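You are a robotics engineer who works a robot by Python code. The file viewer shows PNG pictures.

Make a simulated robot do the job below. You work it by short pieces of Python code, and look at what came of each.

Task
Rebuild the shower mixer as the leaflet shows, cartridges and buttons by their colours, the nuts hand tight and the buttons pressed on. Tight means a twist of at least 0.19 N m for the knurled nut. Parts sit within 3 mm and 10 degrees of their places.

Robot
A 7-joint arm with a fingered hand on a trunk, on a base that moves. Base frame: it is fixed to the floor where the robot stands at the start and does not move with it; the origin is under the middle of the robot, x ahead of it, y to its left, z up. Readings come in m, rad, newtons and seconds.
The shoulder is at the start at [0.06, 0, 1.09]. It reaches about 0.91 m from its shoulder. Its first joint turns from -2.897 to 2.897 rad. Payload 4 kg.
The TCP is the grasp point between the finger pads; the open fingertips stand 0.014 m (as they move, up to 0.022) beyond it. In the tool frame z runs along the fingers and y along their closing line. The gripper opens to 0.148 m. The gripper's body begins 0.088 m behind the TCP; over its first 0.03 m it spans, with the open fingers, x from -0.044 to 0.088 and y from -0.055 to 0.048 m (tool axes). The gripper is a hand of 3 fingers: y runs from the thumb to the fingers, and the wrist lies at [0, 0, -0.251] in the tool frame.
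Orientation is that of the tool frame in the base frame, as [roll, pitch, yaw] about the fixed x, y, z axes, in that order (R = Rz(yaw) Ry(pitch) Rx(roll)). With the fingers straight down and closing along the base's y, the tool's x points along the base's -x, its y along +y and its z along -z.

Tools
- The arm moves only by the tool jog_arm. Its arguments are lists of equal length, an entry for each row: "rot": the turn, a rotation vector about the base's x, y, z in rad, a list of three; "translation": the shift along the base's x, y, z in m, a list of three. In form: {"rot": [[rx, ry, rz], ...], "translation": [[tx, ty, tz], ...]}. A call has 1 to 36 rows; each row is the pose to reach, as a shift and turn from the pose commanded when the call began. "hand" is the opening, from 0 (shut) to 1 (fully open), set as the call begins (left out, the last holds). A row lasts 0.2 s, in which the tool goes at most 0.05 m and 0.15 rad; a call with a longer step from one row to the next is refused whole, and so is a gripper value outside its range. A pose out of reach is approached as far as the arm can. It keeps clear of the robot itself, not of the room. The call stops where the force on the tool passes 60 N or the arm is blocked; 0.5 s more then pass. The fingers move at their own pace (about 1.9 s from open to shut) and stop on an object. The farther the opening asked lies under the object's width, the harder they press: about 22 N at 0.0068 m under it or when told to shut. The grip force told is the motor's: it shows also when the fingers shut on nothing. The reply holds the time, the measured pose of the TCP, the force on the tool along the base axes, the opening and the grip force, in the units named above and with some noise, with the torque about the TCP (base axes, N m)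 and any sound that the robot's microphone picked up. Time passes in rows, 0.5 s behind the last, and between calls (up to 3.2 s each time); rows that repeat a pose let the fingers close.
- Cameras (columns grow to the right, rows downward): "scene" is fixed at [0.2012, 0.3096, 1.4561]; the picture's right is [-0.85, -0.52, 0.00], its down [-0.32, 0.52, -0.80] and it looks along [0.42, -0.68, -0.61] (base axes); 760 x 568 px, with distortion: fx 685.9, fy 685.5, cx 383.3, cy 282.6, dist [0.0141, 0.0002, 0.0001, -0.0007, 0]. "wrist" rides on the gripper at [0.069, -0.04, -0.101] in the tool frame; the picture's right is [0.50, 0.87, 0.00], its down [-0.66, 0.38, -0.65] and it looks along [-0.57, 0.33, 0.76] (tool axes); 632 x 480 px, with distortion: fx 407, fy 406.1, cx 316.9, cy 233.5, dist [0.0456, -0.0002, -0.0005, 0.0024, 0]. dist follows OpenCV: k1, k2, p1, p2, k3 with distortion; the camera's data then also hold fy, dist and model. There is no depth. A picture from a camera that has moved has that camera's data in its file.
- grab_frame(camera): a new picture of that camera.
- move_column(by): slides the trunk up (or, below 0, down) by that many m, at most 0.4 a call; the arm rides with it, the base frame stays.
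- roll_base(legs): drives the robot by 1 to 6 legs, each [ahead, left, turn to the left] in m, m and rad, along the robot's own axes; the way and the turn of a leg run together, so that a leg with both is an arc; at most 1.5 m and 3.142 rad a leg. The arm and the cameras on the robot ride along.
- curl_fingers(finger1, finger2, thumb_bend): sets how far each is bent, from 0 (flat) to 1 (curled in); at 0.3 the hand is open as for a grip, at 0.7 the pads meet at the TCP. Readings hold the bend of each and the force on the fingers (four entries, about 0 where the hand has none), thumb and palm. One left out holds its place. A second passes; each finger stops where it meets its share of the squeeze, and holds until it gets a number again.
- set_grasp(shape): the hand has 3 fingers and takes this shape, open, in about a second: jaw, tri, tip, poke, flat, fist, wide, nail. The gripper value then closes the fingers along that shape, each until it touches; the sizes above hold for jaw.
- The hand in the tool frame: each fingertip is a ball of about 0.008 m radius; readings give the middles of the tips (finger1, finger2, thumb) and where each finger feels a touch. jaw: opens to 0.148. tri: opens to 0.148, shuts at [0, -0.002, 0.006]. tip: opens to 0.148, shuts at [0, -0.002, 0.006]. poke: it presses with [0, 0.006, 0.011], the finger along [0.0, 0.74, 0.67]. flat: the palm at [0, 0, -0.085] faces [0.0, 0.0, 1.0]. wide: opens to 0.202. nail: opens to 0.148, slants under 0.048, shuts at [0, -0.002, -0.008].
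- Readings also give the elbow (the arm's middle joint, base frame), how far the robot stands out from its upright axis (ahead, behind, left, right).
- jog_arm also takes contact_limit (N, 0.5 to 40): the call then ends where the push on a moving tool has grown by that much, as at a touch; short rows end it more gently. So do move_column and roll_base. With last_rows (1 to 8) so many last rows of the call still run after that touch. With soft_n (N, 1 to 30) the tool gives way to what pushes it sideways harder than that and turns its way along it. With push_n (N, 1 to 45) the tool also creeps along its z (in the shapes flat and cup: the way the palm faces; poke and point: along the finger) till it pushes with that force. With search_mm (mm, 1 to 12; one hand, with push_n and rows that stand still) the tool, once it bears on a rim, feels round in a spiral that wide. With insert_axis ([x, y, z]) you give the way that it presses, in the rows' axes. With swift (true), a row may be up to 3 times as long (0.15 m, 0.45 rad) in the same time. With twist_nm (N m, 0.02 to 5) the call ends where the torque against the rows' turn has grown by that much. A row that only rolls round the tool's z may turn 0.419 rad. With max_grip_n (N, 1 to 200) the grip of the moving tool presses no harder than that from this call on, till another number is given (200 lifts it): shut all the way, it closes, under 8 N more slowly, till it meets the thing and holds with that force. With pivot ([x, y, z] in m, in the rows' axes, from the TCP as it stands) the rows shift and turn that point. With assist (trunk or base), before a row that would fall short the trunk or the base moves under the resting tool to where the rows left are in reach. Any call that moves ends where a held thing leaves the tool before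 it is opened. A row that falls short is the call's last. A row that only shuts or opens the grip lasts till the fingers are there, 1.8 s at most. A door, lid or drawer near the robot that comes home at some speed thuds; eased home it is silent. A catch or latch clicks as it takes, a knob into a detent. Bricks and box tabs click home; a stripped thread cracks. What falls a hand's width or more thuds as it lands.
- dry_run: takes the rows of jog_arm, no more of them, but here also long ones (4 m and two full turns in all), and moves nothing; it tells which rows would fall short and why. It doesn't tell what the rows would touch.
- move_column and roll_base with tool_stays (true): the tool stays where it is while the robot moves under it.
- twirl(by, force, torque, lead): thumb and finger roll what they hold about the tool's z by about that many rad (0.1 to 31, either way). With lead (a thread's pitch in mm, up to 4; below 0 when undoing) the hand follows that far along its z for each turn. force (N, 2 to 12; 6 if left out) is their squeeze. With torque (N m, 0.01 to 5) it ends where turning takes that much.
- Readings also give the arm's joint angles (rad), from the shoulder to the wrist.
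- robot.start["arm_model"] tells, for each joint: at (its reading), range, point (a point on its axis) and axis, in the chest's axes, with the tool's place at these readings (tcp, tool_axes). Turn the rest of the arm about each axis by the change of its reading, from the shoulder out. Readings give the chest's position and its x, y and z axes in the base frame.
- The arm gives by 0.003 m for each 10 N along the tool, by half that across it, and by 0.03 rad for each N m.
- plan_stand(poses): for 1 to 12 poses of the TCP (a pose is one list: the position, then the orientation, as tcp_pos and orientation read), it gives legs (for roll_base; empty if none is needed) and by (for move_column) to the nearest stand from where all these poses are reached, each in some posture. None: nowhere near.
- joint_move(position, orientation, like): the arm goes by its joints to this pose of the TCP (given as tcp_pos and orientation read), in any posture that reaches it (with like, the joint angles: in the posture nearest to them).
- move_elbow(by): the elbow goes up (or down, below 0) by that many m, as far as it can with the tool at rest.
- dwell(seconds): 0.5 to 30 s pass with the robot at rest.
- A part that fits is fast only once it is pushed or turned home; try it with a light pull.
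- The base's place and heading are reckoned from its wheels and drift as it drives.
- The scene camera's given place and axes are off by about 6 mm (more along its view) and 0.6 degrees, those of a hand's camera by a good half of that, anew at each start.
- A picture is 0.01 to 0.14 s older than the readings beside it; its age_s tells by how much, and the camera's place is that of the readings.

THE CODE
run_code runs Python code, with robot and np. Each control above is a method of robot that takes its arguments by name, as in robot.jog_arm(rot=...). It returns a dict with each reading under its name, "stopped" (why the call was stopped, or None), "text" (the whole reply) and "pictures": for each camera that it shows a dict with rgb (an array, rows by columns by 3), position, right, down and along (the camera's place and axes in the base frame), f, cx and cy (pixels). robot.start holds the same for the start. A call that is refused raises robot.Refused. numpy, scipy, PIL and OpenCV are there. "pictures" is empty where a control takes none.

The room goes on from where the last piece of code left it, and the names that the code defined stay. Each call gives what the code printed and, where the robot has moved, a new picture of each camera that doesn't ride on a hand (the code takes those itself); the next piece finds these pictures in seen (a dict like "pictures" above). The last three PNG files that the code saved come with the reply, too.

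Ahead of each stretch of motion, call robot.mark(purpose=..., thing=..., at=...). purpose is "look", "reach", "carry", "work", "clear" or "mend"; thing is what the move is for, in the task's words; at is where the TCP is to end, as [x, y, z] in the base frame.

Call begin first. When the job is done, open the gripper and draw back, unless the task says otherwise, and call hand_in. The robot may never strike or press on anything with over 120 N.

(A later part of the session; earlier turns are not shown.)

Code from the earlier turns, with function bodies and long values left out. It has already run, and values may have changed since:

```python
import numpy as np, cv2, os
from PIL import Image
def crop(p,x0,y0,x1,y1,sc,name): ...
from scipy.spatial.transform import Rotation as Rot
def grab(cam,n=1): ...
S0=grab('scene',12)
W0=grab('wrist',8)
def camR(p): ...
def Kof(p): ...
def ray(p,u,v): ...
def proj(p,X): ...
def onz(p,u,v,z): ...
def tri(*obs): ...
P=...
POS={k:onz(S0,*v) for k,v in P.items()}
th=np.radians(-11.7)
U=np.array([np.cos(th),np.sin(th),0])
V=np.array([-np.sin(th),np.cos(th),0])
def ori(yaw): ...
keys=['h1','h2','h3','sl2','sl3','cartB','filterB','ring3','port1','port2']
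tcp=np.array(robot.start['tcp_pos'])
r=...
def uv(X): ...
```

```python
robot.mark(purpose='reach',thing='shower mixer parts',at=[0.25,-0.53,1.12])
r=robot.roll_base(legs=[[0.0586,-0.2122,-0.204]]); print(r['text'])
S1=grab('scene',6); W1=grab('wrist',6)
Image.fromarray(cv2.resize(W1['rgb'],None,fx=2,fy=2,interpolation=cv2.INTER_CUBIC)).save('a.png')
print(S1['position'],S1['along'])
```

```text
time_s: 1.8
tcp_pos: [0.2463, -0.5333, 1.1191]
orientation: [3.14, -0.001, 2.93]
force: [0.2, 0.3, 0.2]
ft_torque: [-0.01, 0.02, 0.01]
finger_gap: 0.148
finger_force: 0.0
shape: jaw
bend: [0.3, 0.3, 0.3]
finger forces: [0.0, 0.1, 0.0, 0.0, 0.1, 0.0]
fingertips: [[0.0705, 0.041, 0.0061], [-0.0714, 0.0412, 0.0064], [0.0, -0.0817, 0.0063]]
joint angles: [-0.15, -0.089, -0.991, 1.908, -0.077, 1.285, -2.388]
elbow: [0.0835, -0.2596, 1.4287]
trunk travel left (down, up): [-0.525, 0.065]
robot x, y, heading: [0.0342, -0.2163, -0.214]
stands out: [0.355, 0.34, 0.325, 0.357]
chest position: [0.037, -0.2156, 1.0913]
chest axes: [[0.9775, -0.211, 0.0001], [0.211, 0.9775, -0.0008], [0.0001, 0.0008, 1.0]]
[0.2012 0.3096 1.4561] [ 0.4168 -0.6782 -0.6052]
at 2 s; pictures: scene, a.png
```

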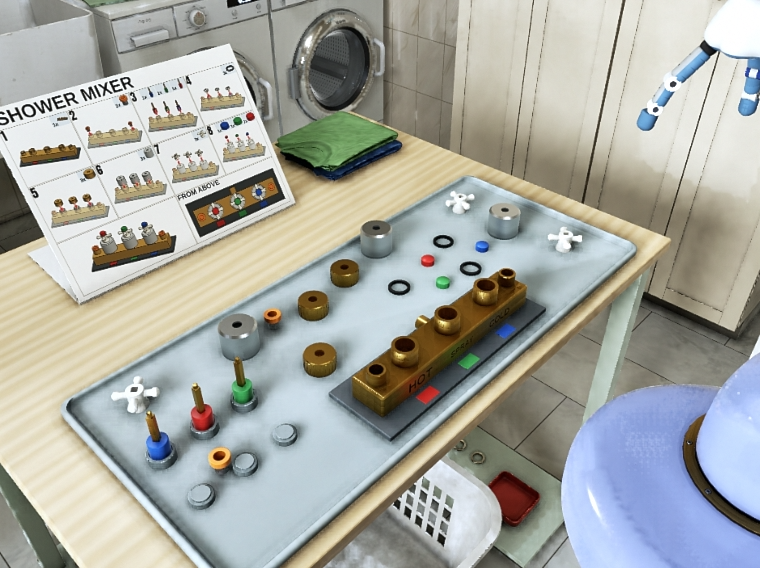

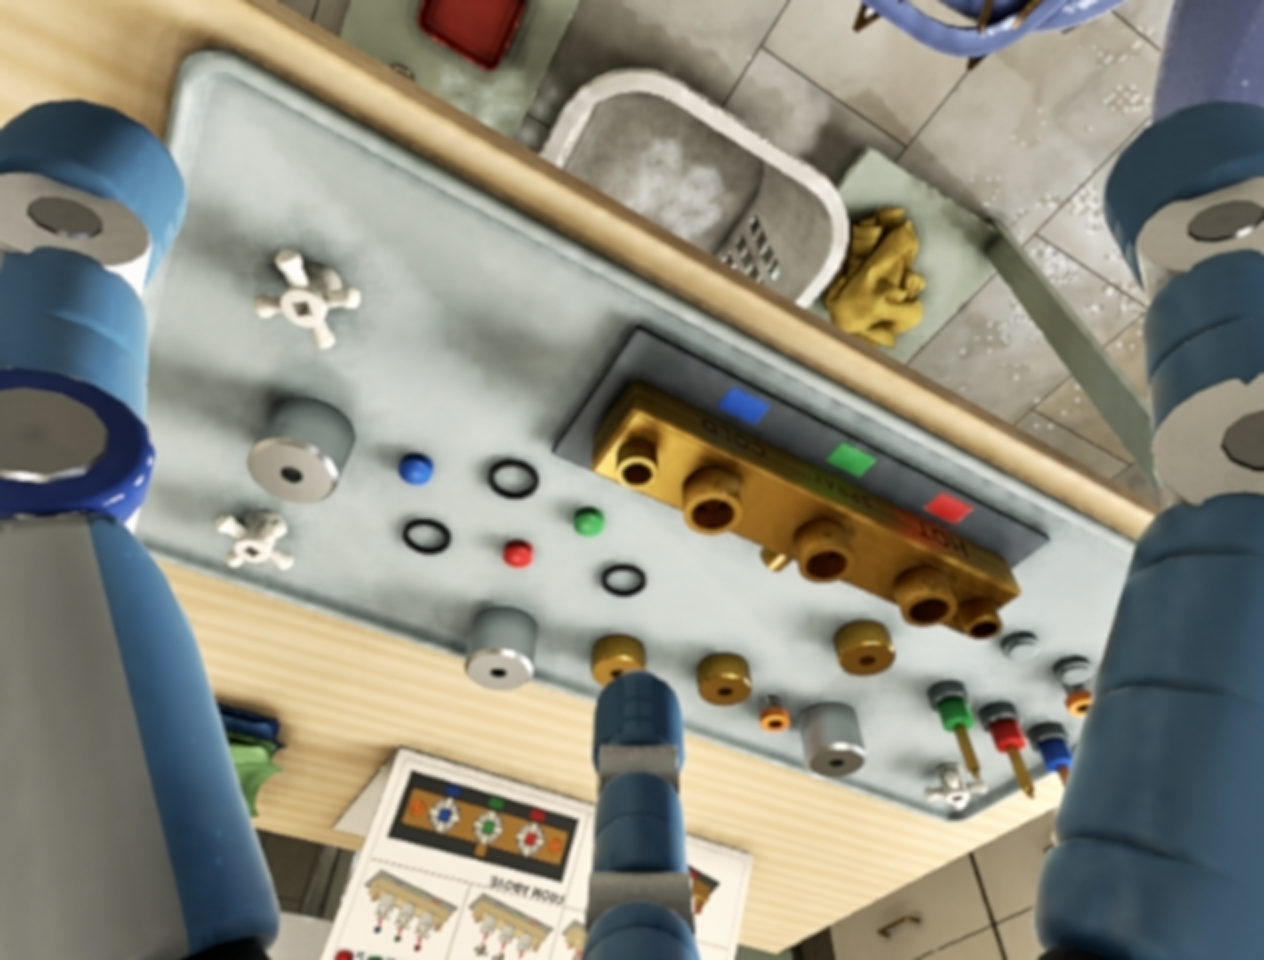

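```python
pts=[(436,5),(460,21),(487,28),(515,22),(545,10),(563,0)]
for z in np.arange(0,1.0,.1):
    X=np.array([onz(W0,u,v,z) for u,v in pts]); print(round(z,2),np.hypot(X[:,0],X[:,1]),X[:,0].max().round(3))
pts=[(575,560),(562,490),(580,430),(620,396),(680,385)]
for z in np.arange(0.3,1.0,.1):
    X=np.array([onz(S1,u,v,z) for u,v in pts]); print(round(z,2),np.hypot(X[:,0]-.036,X[:,1]+.216),(X@U).max().round(3))
crop(W1,400,0,632,120,5,'a.png')
```

```text
0.0 [0.2838 0.318  0.3491 0.3626 0.3771 0.3852] 0.268
0.1 [0.2696 0.2935 0.3154 0.322  0.33   0.3346] 0.263
0.2 [0.2588 0.2727 0.2851 0.2844 0.2853 0.2861] 0.257
0.3 [0.252  0.2564 0.2594 0.2512 0.2444 0.241 ] 0.252
0.4 [0.2494 0.2455 0.2397 0.2244 0.2096 0.2014] 0.247
0.5 [0.2513 0.2408 0.2276 0.2064 0.1843 0.1713] 0.241
0.6 [0.2574 0.2426 0.2244 0.1996 0.1727 0.1564] 0.236
0.7 [0.2676 0.2507 0.2304 0.2052 0.1777 0.1608] 0.23
0.8 [0.2813 0.2647 0.2449 0.2223 0.1978 0.1832] 0.225
0.9 [0.2981 0.2836 0.2666 0.2484 0.2292 0.2181] 0.22
0.3 [0.3344 0.4809 0.6309 0.7416 0.8134] 0.504
0.4 [0.2852 0.4147 0.5456 0.6413 0.7019] 0.472
0.5 [0.2446 0.3537 0.4635 0.5429 0.5914] 0.44
0.6 [0.2172 0.3011 0.3865 0.4478 0.4828] 0.408
0.7 [0.2084 0.2619 0.3185 0.3585 0.3776] 0.376
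0.8 [0.2205 0.2428 0.2663 0.2806 0.2795] 0.344
0.9 [0.2504 0.2484 0.2405 0.2263 0.1996] 0.312
at 2 s; pictures: a.png
```

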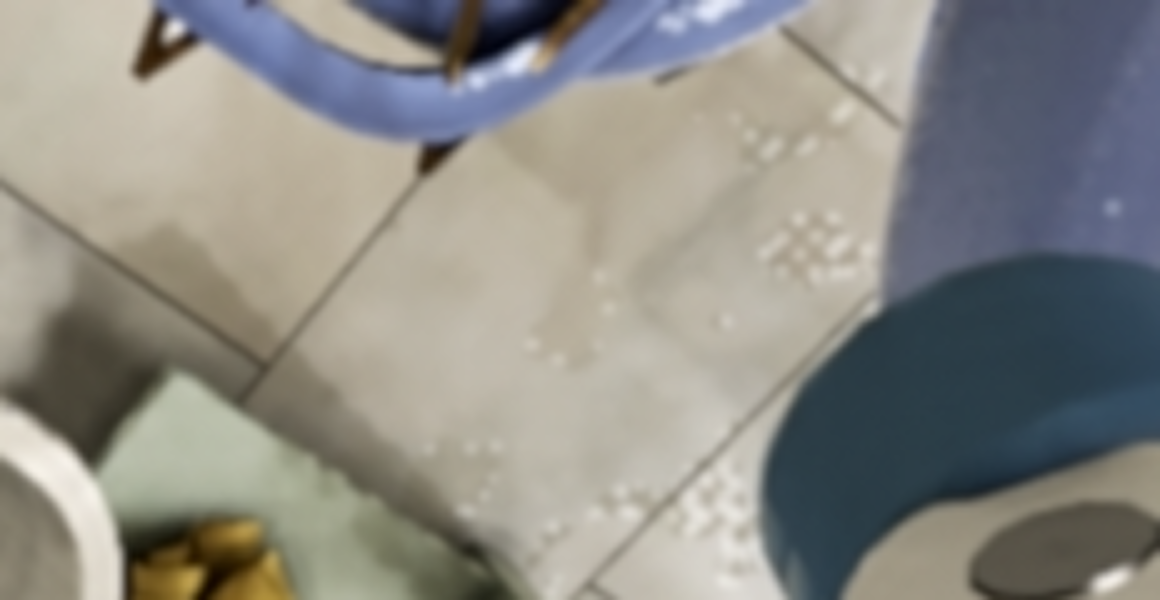

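```python
robot.mark(purpose='reach',thing='shower mixer parts',at=[0.325,-0.55,1.12])
r=robot.roll_base(legs=[[0.08,0,0]]); print(r['text'])
S2=grab('scene',8); W2=grab('wrist',8)
Image.fromarray(cv2.resize(W2['rgb'],None,fx=2,fy=2,interpolation=cv2.INTER_CUBIC)).save('a.png')
R2=r
```

```text
time_s: 3.4
tcp_pos: [0.324, -0.5517, 1.1201]
orientation: [3.14, -0.001, 2.93]
force: [0.1, -0.2, 0.0]
ft_torque: [0.01, 0.01, 0.02]
finger_gap: 0.148
finger_force: 0.0
shape: jaw
bend: [0.3, 0.3, 0.3]
finger forces: [0.1, 0.0, 0.1, 0.0, 0.1, 0.1]
fingertips: [[0.0705, 0.041, 0.0061], [-0.0714, 0.0412, 0.0064], [0.0, -0.0817, 0.0063]]
joint angles: [-0.15, -0.089, -0.99, 1.908, -0.077, 1.285, -2.388]
elbow: [0.1608, -0.2769, 1.424]
trunk travel left (down, up): [-0.525, 0.065]
robot x, y, heading: [0.1171, -0.2348, -0.214]
stands out: [0.355, 0.32, 0.325, 0.358]
chest position: [0.1133, -0.2332, 1.0903]
chest axes: [[0.9775, -0.2111, 0.0002], [0.2111, 0.9775, 0.0], [-0.0001, 0.0, 1.0]]
at 3 s; pictures: scene, a.png
```

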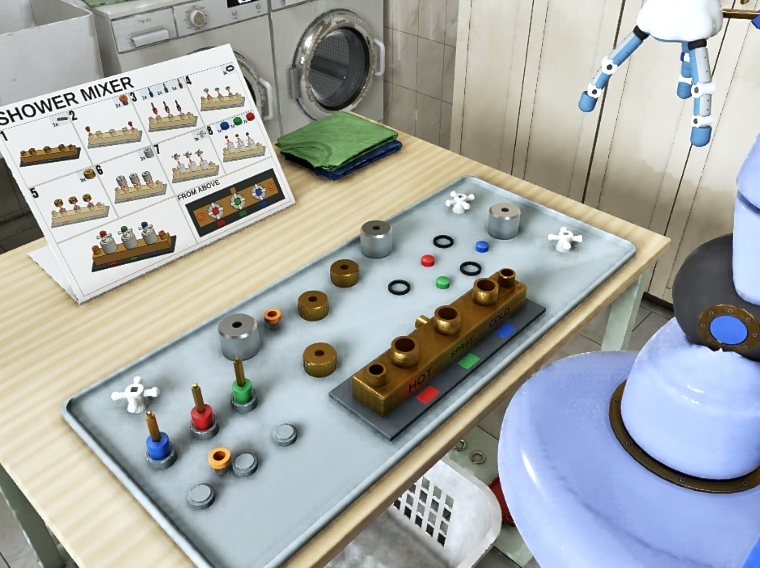

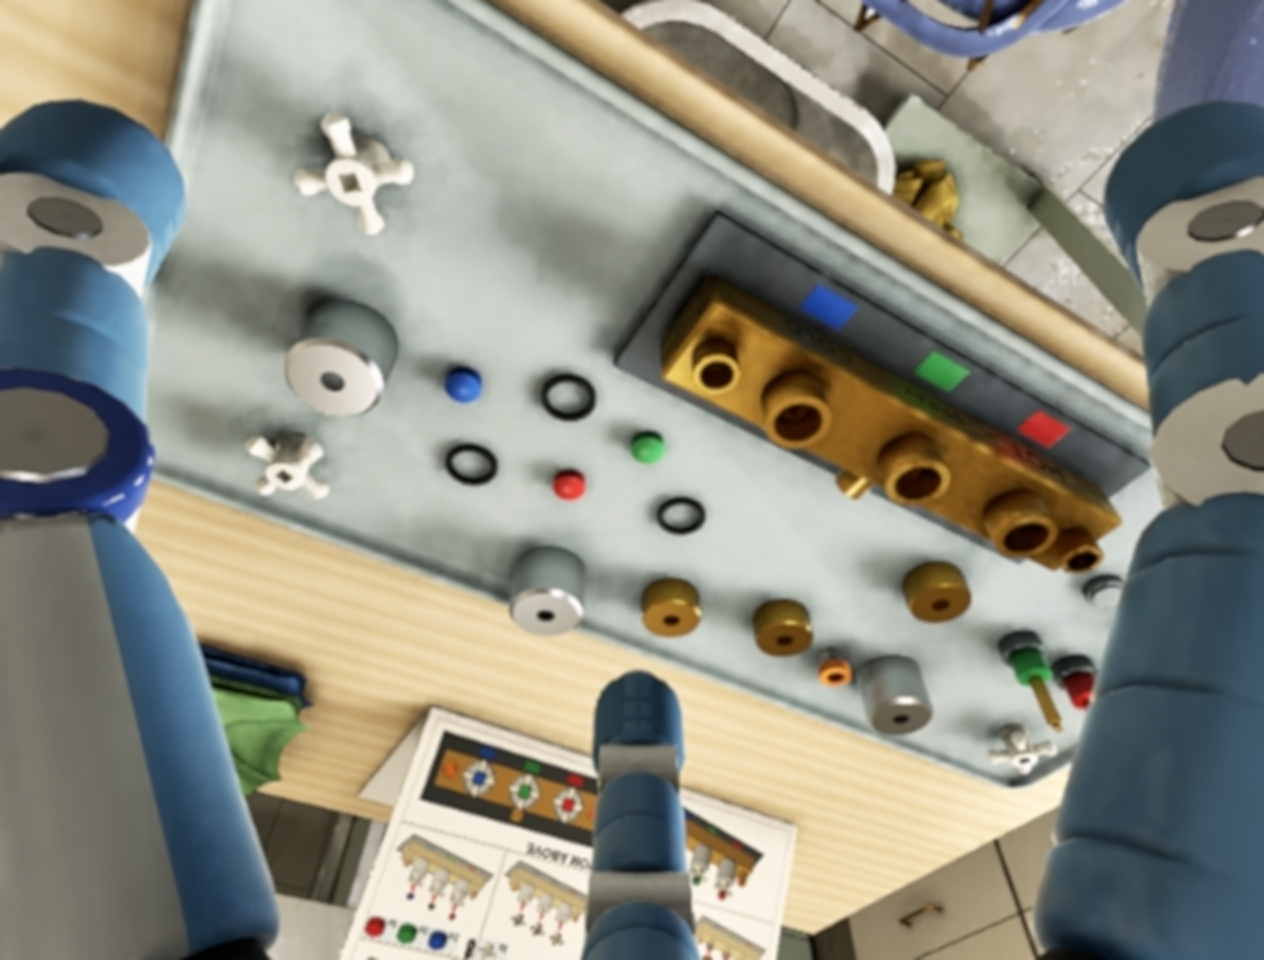

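```python
ps=[robot.grab_frame(camera='wrist') for _ in range(10)]
print(ps[0]['text']); print(ps[0]['taken'])
A=np.array([q['pictures']['wrist']['position'] for q in ps]); print(A.mean(0),A.std(0))
A=np.array([q['pictures']['wrist']['along'] for q in ps]); print(A.mean(0),A.std(0))
print(R2['tcp_pos'],R2['orientation'],R2.keys())
def Rof(o): return Rot.from_euler('xyz',o).as_matrix()
for r_,W in ((robot.start,W0),(R2,W2)):
    Rt=Rof(r_['orientation']); print(Rt.T@(W['position']-np.array(r_['tcp_pos']))); print(Rt.T@camR(W))
```

```text
taken

[ 0.2482 -0.5767  1.2205] [0. 0. 0.]
[ 0.6227  0.1981 -0.757 ] [0. 0. 0.]
[0.324, -0.5517, 1.1201] [3.14, -0.001, 2.93] dict_keys(['stopped', 'text', 'time_s', 'tcp_pos', 'orientation', 'force', 'ft_torque', 'finger_gap', 'finger_force', 'shape', 'bend', 'finger forces', 'fingertips', 'joint angles', 'elbow', 'trunk travel left (down, up)', 'robot x, y, heading', 'stands out', 'chest position', 'chest axes', 'pictures'])
[ 0.07   -0.0392 -0.1012]
[[ 0.4994 -0.6559 -0.5661]
 [ 0.8664  0.3782  0.3261]
 [ 0.0002 -0.6533  0.7571]]
[ 0.069  -0.0402 -0.1004]
[[ 0.4974 -0.6558 -0.568 ]
 [ 0.8675  0.378   0.3233]
 [ 0.0027 -0.6535  0.7569]]
at 3 s; pictures: none, as the robot has not moved
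```

```python
CP=np.array([0.0693,-0.04,-0.101])
_r=np.array([0.5,np.sqrt(3)/2,0]); _a=np.array([-0.6535*np.sqrt(3)/2,0.6535*.5,0.7569]); _a/=np.linalg.norm(_a)
CR=np.array([_r,np.cross(_a,_r),_a]).T
def toolpose(p):
    Rt=camR(p)@CR.T; return np.array(p['position'])-Rt@CP,Rt
def Ryaw(deg): return Rof(ori(np.radians(deg)))
def yawof(R): return np.degrees(np.arctan2(-R[1,0],-R[0,0]))
views={}; LOG=[]
def now():
    return toolpose(robot.grab_frame(camera='wrist')['pictures']['wrist'])
def snap(name,n=6,sc=2,save=True):
    p=grab('wrist',n); views[name]=p
    if save: Image.fromarray(cv2.resize(p['rgb'],None,fx=sc,fy=sc,interpolation=cv2.INTER_CUBIC)).save('w_%s.png'%name)
    return p
CMD={'p':None,'R':None}
CMD['p'],CMD['R']=now()
def brief(r):
    p,R=now()
    LOG.append((r,p,R))
    tilt=Rot.from_matrix(R@Ryaw(yawof(R)).T).as_rotvec()
    print('t %.1f'%r['time_s'],'tcp',p,'yaw %.1f'%yawof(R),'tilt',tilt[:2],'F',r['force'],'T',r['ft_torque'],'gap',r['finger_gap'],'grip',r['finger_force'],r['finger forces'],'STOP:' ,r['stopped'])
    known=('time_s','tcp_pos','orientation','force','ft_torque','finger_gap','finger_force','shape','bend','finger forces','fingertips','joint angles','elbow','trunk travel','robot x','stands out','chest')
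    for l in r['text'].split('\n'):
        if not l.startswith(known): print('   |',l)
def rows_for(wps,yaw=None,R1=None,step=0.04,rstep=0.12,rnd=0.03,ease=True,rot_frac=(0,1)):
    """rounded polyline from the commanded pose through wps; the turn runs along the way"""
    p0,R0=CMD['p'],CMD['R']
    if R1 is None: R1=R0 if yaw is None else Ryaw(yaw)
    pts=[np.array(p0)]+[np.array(w,float) for w in wps]
    dense=[pts[0]]
    for i in range(1,len(pts)-1):
        a,b,c=pts[i-1],pts[i],pts[i+1]; la,lc=np.linalg.norm(b-a),np.linalg.norm(c-b)
        if la<1e-6 or lc<1e-6: continue
        A_=b+(a-b)/la*min(rnd,la/2); C_=b+(c-b)/lc*min(rnd,lc/2)
        for t in np.linspace(0,1,12): dense.append((1-t)**2*A_+2*t*(1-t)*b+t*t*C_)
    dense.append(pts[-1]); dense=np.array(dense)
    s=np.r_[0,np.cumsum(np.linalg.norm(np.diff(dense,axis=0),axis=1))]; L=s[-1]
    rv=Rot.from_matrix(R1@R0.T).as_rotvec(); ang=np.linalg.norm(rv)
    for n in range(1,37):
        t=np.arange(1,n+1)/n
        f=(0.5*t+0.5*(0.5-0.5*np.cos(np.pi*t))) if ease else t
        g=np.clip((f-rot_frac[0])/(rot_frac[1]-rot_frac[0]),0,1)
        if np.diff(np.r_[0,f]).max()*L<=step+1e-9 and np.diff(np.r_[0,g]).max()*ang<=rstep+1e-9: break
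    T=np.array([np.interp(f*L,s,dense[:,k]) for k in range(3)]).T-p0 if L>1e-7 else np.zeros((n,3))
    return T,g[:,None]*rv,pts[-1],R1
def go(wps,yaw=None,R1=None,gap=None,step=0.048,rstep=0.14,rnd=0.03,ease=True,rot_frac=(0,1),hold=0,**kw):
    T,Rv,p1,R1=rows_for(wps,yaw,R1,step,rstep,rnd,ease,rot_frac)
    T=T.tolist()+[T[-1].tolist()]*hold; Rv=Rv.tolist()+[Rv[-1].tolist()]*hold
    if gap is not None: kw['hand']=float(np.clip(gap/0.148,0,1))
    r=robot.jog_arm(rot=Rv,translation=T,**kw)
    if r['stopped'] or 'push_n' in kw or 'soft_n' in kw: CMD['p'],_R=now(); CMD['R']=R1 if np.linalg.norm(Rot.from_matrix(_R@R1.T).as_rotvec())<0.01 else _R
    else: CMD['p'],CMD['R']=p1,R1
    brief(r); return r
print(CMD['p'],yawof(CMD['R']))
views['W2']=W2
robot.mark(purpose='reach',thing='orange filter',at=[0.7266,-0.246,0.83])
r=go([[0.45,-0.44,1.0]],yaw=0,gap=0.06)
snap('a1')
```

```text
[ 0.3244 -0.5525  1.1195] -12.297868237353551
t 5.0 tcp [ 0.4499 -0.4392  0.9977] yaw -0.2 tilt [0.0041 0.0014] F [-0.3, -0.4, -0.1] T [0.0, -0.01, -0.02] gap 0.0709 grip 2.4 [0.0, 0.1, 0.0, 0.1, 0.1, 0.0] STOP: None
   | joints allow a turn about the tool's z of: [6.283, -0.698]
at 5 s; pictures: scene, w_a1.png
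```

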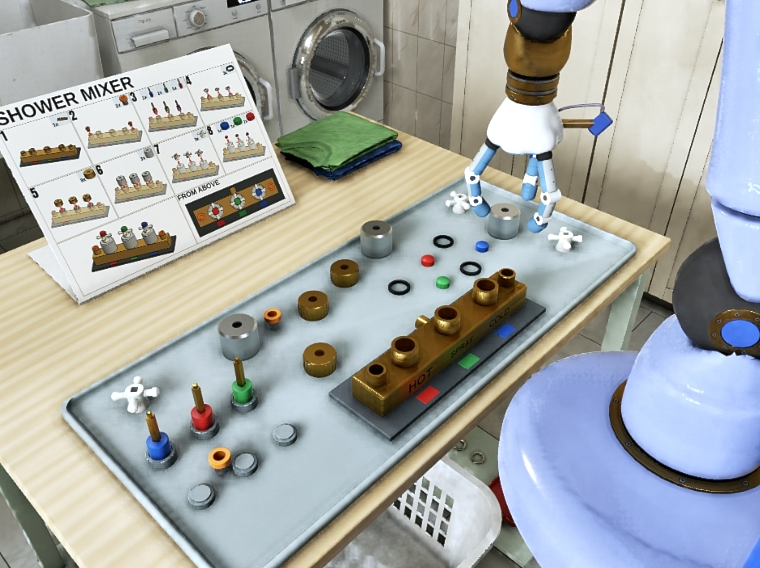

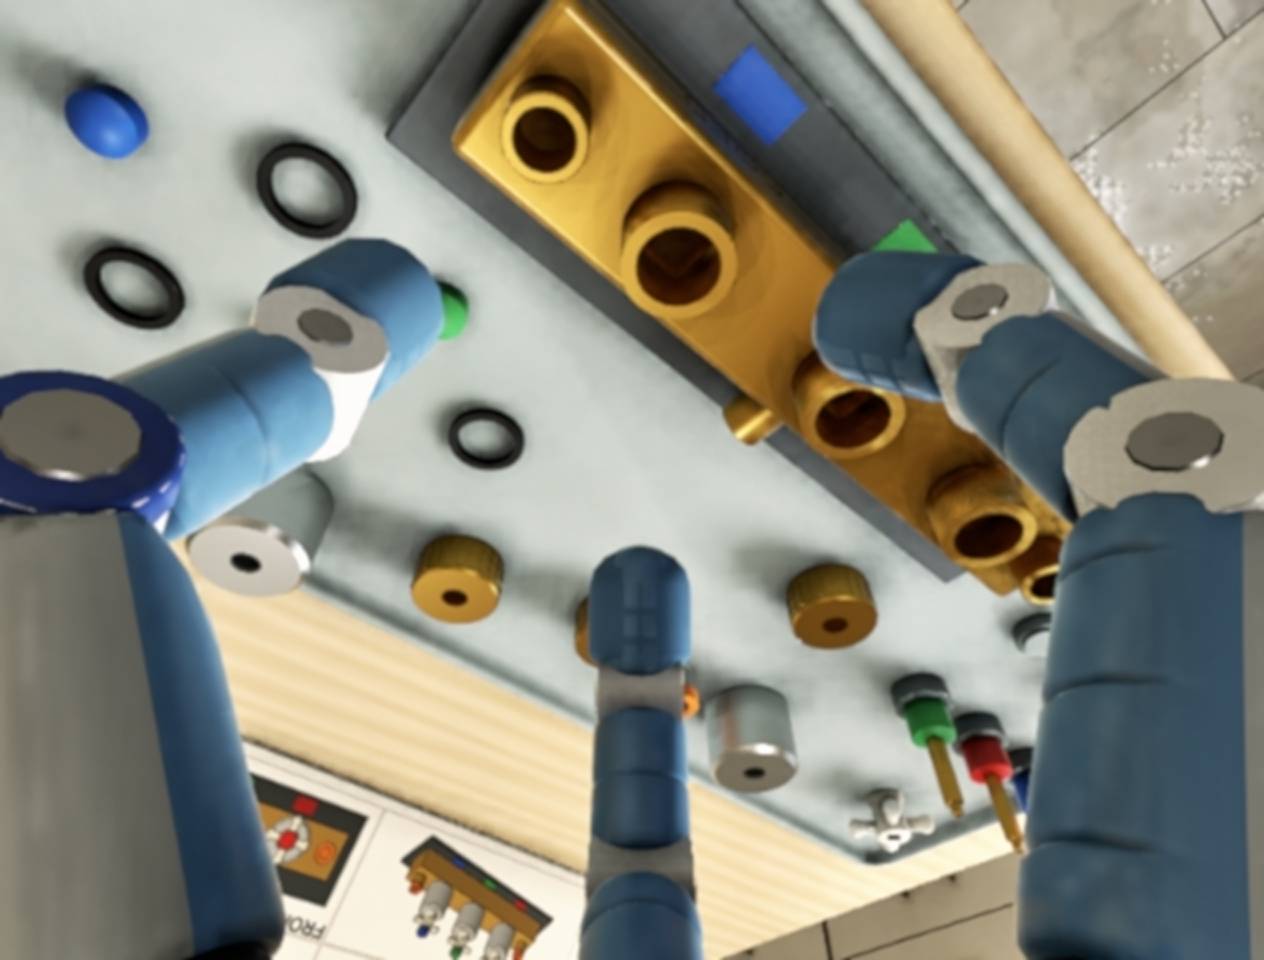

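```python
p=snap('a1',16,save=False)
im=p['rgb'].astype(float)/255
g=(np.clip(im*2.5,0,1)**0.7*255).astype(np.uint8)
crop(g,240,30,480,250,5,'a.png')
Sa=grab('scene',6); crop(Sa,440,80,640,260,6,'b.png')
print(LOG[-1][0]['fingertips'],LOG[-1][0]['bend'],LOG[-1][0]['joint angles']); print(now())
```

```text
[[0.035, 0.0198, 0.0062], [-0.0348, 0.0205, 0.0062], [0.0001, -0.0472, 0.0061]] [0.52, 0.52, 0.49] [-0.319, 0.108, -0.754, 2.164, 0.094, 0.904, -2.271]
(array([ 0.4499, -0.4392,  0.9977]), array([[-1.    ,  0.0028, -0.0014],
       [ 0.0028,  1.    ,  0.0041],
       [ 0.0015,  0.0041, -1.    ]]))
at 5 s; pictures: a.png, b.png
```

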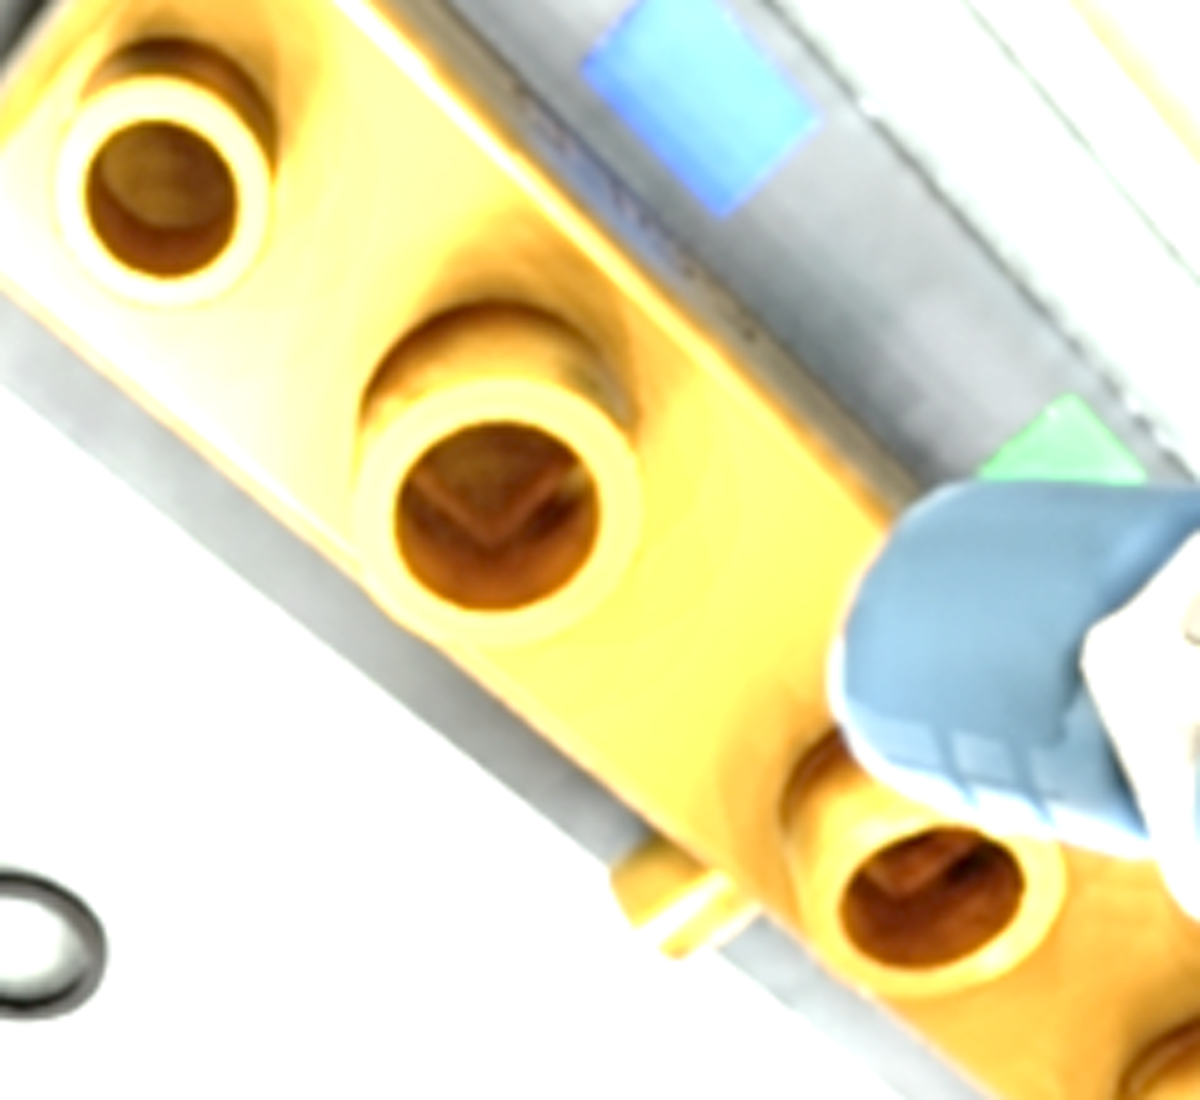

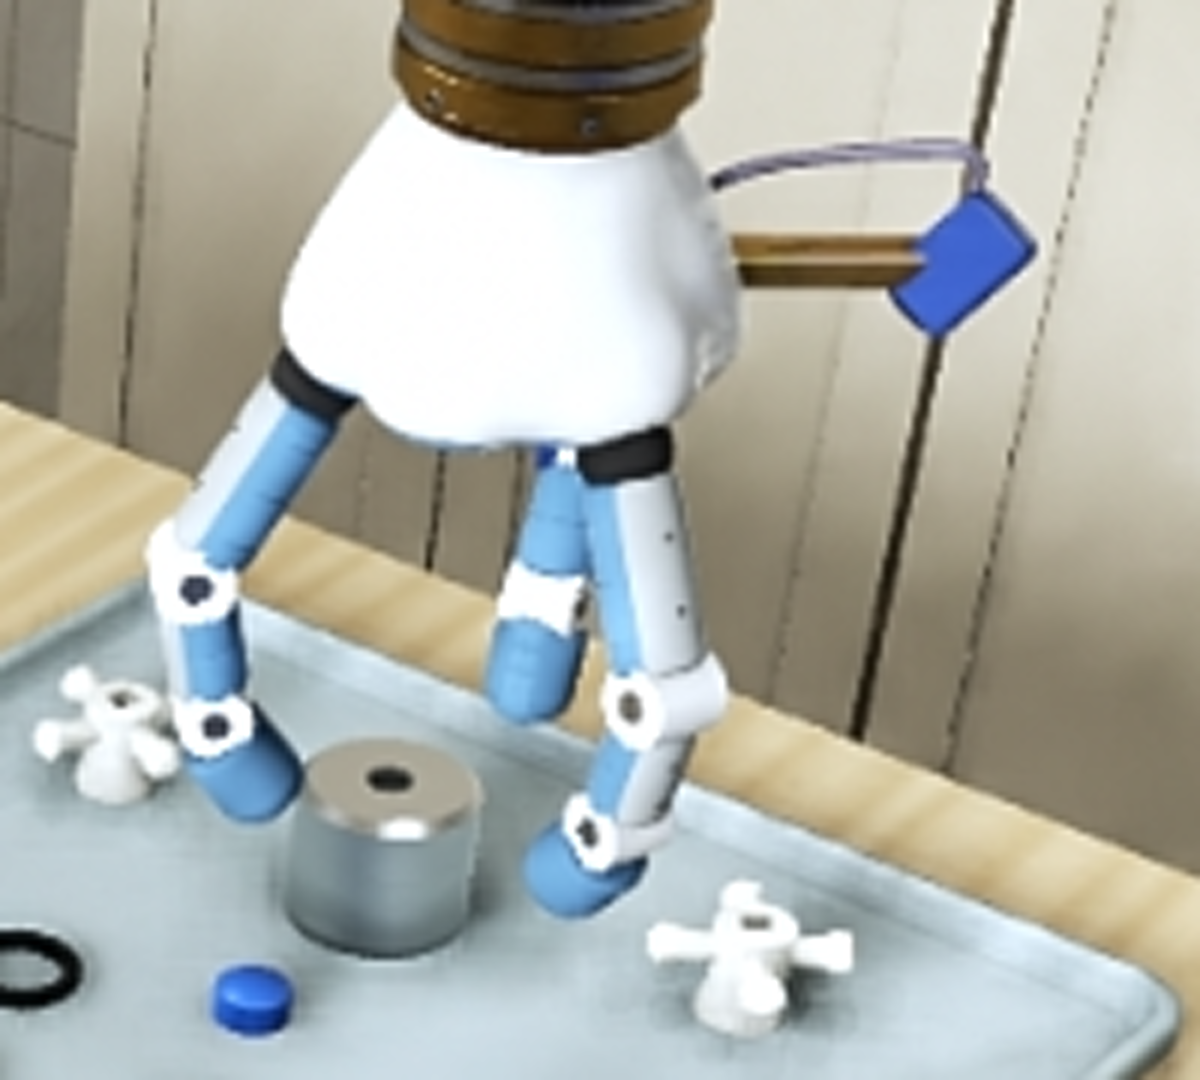

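```python
from scipy.optimize import least_squares
from scipy.ndimage import map_coordinates, gaussian_filter
views['S']=S2; views['W0']=W0; views['W1']=W1
CAL={'w':np.zeros(6),'s':np.zeros(6)}; VOFF={}
def corr(name,cal=None,voff=None):
    p=views[name] if isinstance(name,str) else name
    cal=cal or CAL; voff=VOFF if voff is None else voff
    d=cal['s'] if p['f']>600 else cal['w']
    R=camR(p); o=np.array(p['position'])+R@d[:3]; R=R@Rot.from_rotvec(d[3:]).as_matrix()
    if isinstance(name,str) and name in voff:
        e=voff[name]; o=o+e[:3]; R=Rot.from_rotvec(e[3:]).as_matrix()@R
    q=dict(p); q['position']=o; q['right'],q['down'],q['along']=R.T; return q
def undist(p,uv_):
    n=cv2.undistortPoints(np.array(uv_,float).reshape(-1,1,2),Kof(p),np.array(p['dist'],float))[:,0]
    return np.c_[n,np.ones(len(n))]
def circ(c,n=72,a0=0,a1=360):
    a=np.radians(np.linspace(a0,a1,n,endpoint=False)); return np.c_[c[0]+c[3]*np.cos(a),c[1]+c[3]*np.sin(a),np.full(n,c[2])]
def chan(p,ch):
    im=p['rgb'].astype(float)
    if ch=='g': return im.mean(2)
    if ch=='r': return im[...,0]
    if ch=='G': return im[...,1]
    if ch=='b': return im[...,2]
    if ch=='rb': return im[...,0]-im[...,2]
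    if ch=='br': return im[...,2]-im[...,0]
    if ch=='gr': return im[...,1]-im[...,0]
    if ch=='rg': return im[...,0]-im[...,1]
def edges(p,c,pol=1,ch='g',w=4,shift=(0,0),a0=0,a1=360,n=60,ming=3):
    """edge points of a level circle; pol=1: brighter outside"""
    I=gaussian_filter(chan(p,ch),0.6)
    a=proj(p,circ(c,n,a0,a1)); b=proj(p,circ(c,n,a0+.5,a1+.5)); m=proj(p,c[:3])[0]
    t=b-a; N=np.c_[t[:,1],-t[:,0]]; N/=np.linalg.norm(N,axis=1)[:,None]; N*=np.sign(((a-m)*N).sum(1))[:,None]
    a=a+np.array(shift); s=np.arange(-w,w+.01,.125); out=[]
    for k in range(n):
        q=a[k]+s[:,None]*N[k]
        if q.min()<1 or q[:,0].max()>I.shape[1]-2 or q[:,1].max()>I.shape[0]-2: continue
        pr=map_coordinates(I,[q[:,1],q[:,0]],order=3,prefilter=False); g=np.gradient(pr,s); g=np.abs(g) if pol==0 else pol*g
        j=g.argmax()
        if 1<j<len(s)-2 and g[j]>ming:
            ww=np.clip(g-0.7*g[j],0,None)*(np.abs(s-s[j])<2); out.append(a[k]+N[k]*(ww*s).sum()/ww.sum())
    return np.array(out)
def cres(p,nn,c):
    R=np.array([p['right'],p['down'],p['along']]).T; o=p['position']; d=nn@R.T
    t=(c[2]-o[2])/d[:,2]; X=o+d*t[:,None]; e=X[:,:2]-c[:2]; rr=np.linalg.norm(e,axis=1); n=e/rr[:,None]
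    g=np.c_[n,-(n*d[:,:2]).sum(1)/d[:,2]]@R
    return (rr-c[3])/(t*np.linalg.norm(g[:,:2],axis=1))*p['f']
def fitc(p,pts,c,free=(0,1,3)):
    nn=undist(p,pts); c=np.array(c,float); free=list(free)
    def f(x):
        cc=c.copy(); cc[free]=x; return cres(p,nn,cc)
    s=least_squares(f,c[free],loss='cauchy',f_scale=0.4,x_scale=1e-3); c[free]=s.x; return c,f(s.x)
def find(name,c,px=None,pol=1,ch='g',w=4,free=(0,1,3),**kw):
    p=corr(name); c=np.array(c,float)
    if px is not None: c[:3]=onz(p,px[0],px[1],c[2])
    for ww in (w,max(2,w/2),2):
        pts=edges(p,c,pol,ch,ww,**kw); c,e=fitc(p,pts,c,free)
    return c,pts[np.abs(e)<0.9],e
FEAT={}; OBS={}
def add(view,feat,px=None,quiet=False,**kw):
    try:
        c,pts,e=find(view,FEAT[feat],px,**kw); OBS[(view,feat)]=pts
        if not quiet: print(view,feat,c,len(pts),'rms %.2f'%np.sqrt(np.mean(np.clip(e,-1,1)**2)))
    except Exception as ex: print(view,feat,'failed',ex)
def overlay(view,fn,box=None,sc=2,extra=()):
    p=corr(view); H,Wd=p['rgb'].shape[:2]; x0,y0,x1,y1=box or (0,0,Wd,H)
    im=cv2.resize(np.ascontiguousarray(p['rgb'][y0:y1,x0:x1]),None,fx=sc,fy=sc,interpolation=cv2.INTER_CUBIC)
    f=lambda q:((q-[x0,y0]+.5)*sc-.5)
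    if isinstance(view,str):
      for (v,ft),pts in OBS.items():
        if v==view:
            for q in f(pts): cv2.circle(im,(int(round(q[0])),int(round(q[1]))),1,(0,255,0),-1)
    for X in extra:
        X=np.array(X,float); X=circ(X,48) if X.ndim==1 else X
        cv2.polylines(im,[np.round(f(proj(p,X))*16).astype(np.int32)],True,(255,0,255),1,cv2.LINE_AA,4)
    Image.fromarray(im).save(fn)
for k in ('port1','port2'): FEAT[k]=np.r_[POS[k],0.009]
for k in ('hot','spray','cold'): FEAT[k]=np.r_[POS[k],0.0125]
for k in ('nut1','nut2','nut3','sl1','sl2','sl3'): FEAT[k]=np.r_[POS[k],0.006]
for k in ('ring1','ring2','ring3'): FEAT[k]=np.r_[POS[k],0.017]
for k in ('filterA','filterB'): FEAT[k]=np.r_[POS[k],0.007]
PX={'S':{k:P[k][:2] for k in FEAT},
'W0':{'port1':(266.5,253),'hot':(229,233),'spray':(160,191),'nut1':(222,274),'nut2':(142.5,284),'sl1':(209,335),'filterA':(343,318.5),'filterB':(176,309)},
'W1':{'port2':(318,235),'cold':(356,256),'spray':(412,282),'hot':(463,304),'port1':(492,314),'nut1':(433,330),'nut2':(362,345),'sl1':(418,381),'sl2':(249,336),'sl3':(145,237),'ring1':(311.5,289.5),'ring2':(256,239),'ring3':(213,267.5),'filterB':(387,361.5)},
'W2':{'port2':(358,186),'cold':(398,210),'spray':(457,241),'hot':(512,268),'port1':(540,280),'nut1':(470,302),'nut2':(392,319.5),'nut3':(335.5,310),'sl1':(450,359),'sl2':(272.5,307.5),'sl3':(166,190.5),'ring1':(340,257),'ring2':(284,198),'ring3':(235.5,231.5),'filterB':(417.5,338)},
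'a1':{'port2':(272,69),'cold':(339,132),'spray':(426,210),'hot':(494,269),'nut1':(417,312),'nut3':(227,298.5),'sl1':(377,386),'sl2':(122.5,281),'ring1':(243,218.5),'ring2':(153,94.5),'ring3':(67,143.5)}}
for v in PX:
    for k,px in PX[v].items(): add(v,k,px,ch='r',w=3)
overlay('a1','a.png'); overlay('W2','b.png'); overlay('S','c.png',(100,170,600,520),2.5)
```

```text
S port1 [ 0.5214 -0.1941  0.871   0.0087] 60 rms 0.06
S port2 [ 0.4662 -0.4609  0.871   0.009 ] 60 rms 0.18
S hot [ 0.5113 -0.2454  0.876   0.0126] 47 rms 0.11
S spray [ 0.494  -0.3278  0.876   0.0126] 41 rms 0.12
S cold [ 0.4768 -0.4105  0.876   0.0126] 49 rms 0.41
S nut1 [ 0.6246 -0.2161  0.83    0.0062] 60 rms 0.09
S nut2 [ 0.7006 -0.3045  0.83    0.0063] 60 rms 0.08
S nut3 [ 0.7059 -0.3948  0.83    0.0061] 60 rms 0.06
S sl1 [ 0.7387 -0.1866  0.85    0.0062] 60 rms 0.06
S sl2 [ 0.7068 -0.4898  0.85    0.0057] 60 rms 0.07
S sl3 [ 0.5507 -0.6521  0.85    0.0062] 60 rms 0.07
S ring1 [ 0.6186 -0.4152  0.812   0.0183] 57 rms 0.43
S ring2 [ 0.5465 -0.5172  0.812   0.0184] 57 rms 0.45
S ring3 [ 0.6197 -0.563   0.812   0.0184] 60 rms 0.42
S filterA [ 0.6217 -0.0195  0.83    0.0067] 60 rms 0.04
S filterB [ 0.7295 -0.2468  0.83    0.0064] 60 rms 0.04
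W0 port1 [ 0.5207 -0.1921  0.871   0.0086] 60 rms 0.17
W0 hot [ 0.5096 -0.2428  0.876   0.0122] 60 rms 0.06
W0 spray [ 0.491  -0.3252  0.876   0.0121] 60 rms 0.08
W0 nut1 [ 0.6239 -0.2143  0.83    0.0057] 60 rms 0.06
W0 nut2 [ 0.6986 -0.3039  0.83    0.0056] 60 rms 0.06
W0 sl1 [ 0.7389 -0.1866  0.85    0.0055] 60 rms 0.08
W0 filterA [ 0.6243 -0.0161  0.83    0.0054] 60 rms 0.08
W0 filterB [ 0.729  -0.2459  0.83    0.0054] 60 rms 0.05
W1 port2 [ 0.4622 -0.4627  0.871   0.008 ] 60 rms 0.07
W1 cold [ 0.4747 -0.4119  0.876   0.0123] 60 rms 0.05
W1 spray [ 0.4938 -0.3293  0.876   0.0123] 45 rms 0.13
W1 hot [ 0.515  -0.2473  0.876   0.0139] 51 rms 0.48
W1 port1 [ 0.5246 -0.1963  0.871   0.0087] 56 rms 0.29
W1 nut1 [ 0.628  -0.2181  0.83    0.0058] 60 rms 0.06
W1 nut2 [ 0.7029 -0.3085  0.83    0.0055] 60 rms 0.05
W1 sl1 [ 0.7445 -0.1904  0.85    0.0057] 60 rms 0.10
W1 sl2 [ 0.7056 -0.496   0.85    0.0053] 60 rms 0.09
W1 sl3 [ 0.544  -0.6552  0.85    0.0059] 60 rms 0.07
W1 ring1 [ 0.616  -0.424   0.812   0.0179] 60 rms 0.31
W1 ring2 [ 0.5412 -0.5247  0.812   0.0178] 60 rms 0.25
W1 ring3 [ 0.6139 -0.5716  0.812   0.0178] 60 rms 0.30
W1 filterB [ 0.7343 -0.2495  0.83    0.0053] 60 rms 0.07
W2 port2 [ 0.4627 -0.4642  0.871   0.0083] 60 rms 0.04
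W2 cold [ 0.4749 -0.4135  0.876   0.0124] 60 rms 0.04
W2 spray [ 0.4941 -0.3309  0.876   0.0123] 60 rms 0.11
W2 hot [ 0.5132 -0.2482  0.876   0.0122] 60 rms 0.07
W2 port1 [ 0.5247 -0.1986  0.871   0.0082] 60 rms 0.17
W2 nut1 [ 0.6281 -0.2203  0.83    0.0059] 60 rms 0.06
W2 nut2 [ 0.7023 -0.3108  0.83    0.0056] 60 rms 0.06
W2 nut3 [ 0.7062 -0.4018  0.83    0.0055] 60 rms 0.06
W2 sl1 [ 0.744  -0.193   0.85    0.0056] 60 rms 0.07
W2 sl2 [ 0.7052 -0.4978  0.85    0.0054] 60 rms 0.06
W2 sl3 [ 0.544  -0.6568  0.85    0.0061] 60 rms 0.06
W2 ring1 [ 0.6166 -0.4258  0.812   0.0177] 60 rms 0.26
W2 ring2 [ 0.542  -0.5264  0.812   0.0177] 60 rms 0.29
W2 ring3 [ 0.6144 -0.5734  0.812   0.0177] 60 rms 0.24
W2 filterB [ 0.7337 -0.252   0.83    0.0054] 60 rms 0.07
a1 port2 [ 0.4605 -0.4608  0.871   0.0087] 60 rms 0.06
a1 cold [ 0.4724 -0.4107  0.876   0.0126] 60 rms 0.08
a1 spray [ 0.4913 -0.3287  0.876   0.0125] 60 rms 0.10
a1 hot [ 0.5102 -0.2464  0.876   0.0125] 60 rms 0.08
a1 nut1 [ 0.6242 -0.2179  0.83    0.0061] 60 rms 0.07
a1 nut3 [ 0.7018 -0.3986  0.83    0.0059] 60 rms 0.05
a1 sl1 [ 0.7393 -0.1909  0.85    0.0056] 60 rms 0.08
a1 sl2 [ 0.7006 -0.4939  0.85    0.0059] 60 rms 0.06
a1 ring1 [ 0.6135 -0.4216  0.812   0.0177] 60 rms 0.41
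a1 ring2 [ 0.5399 -0.5212  0.812   0.0175] 58 rms 0.42
a1 ring3 [ 0.6112 -0.5679  0.812   0.0179] 48 rms 0.52
at 5 s; pictures: a.png, b.png, c.png
```

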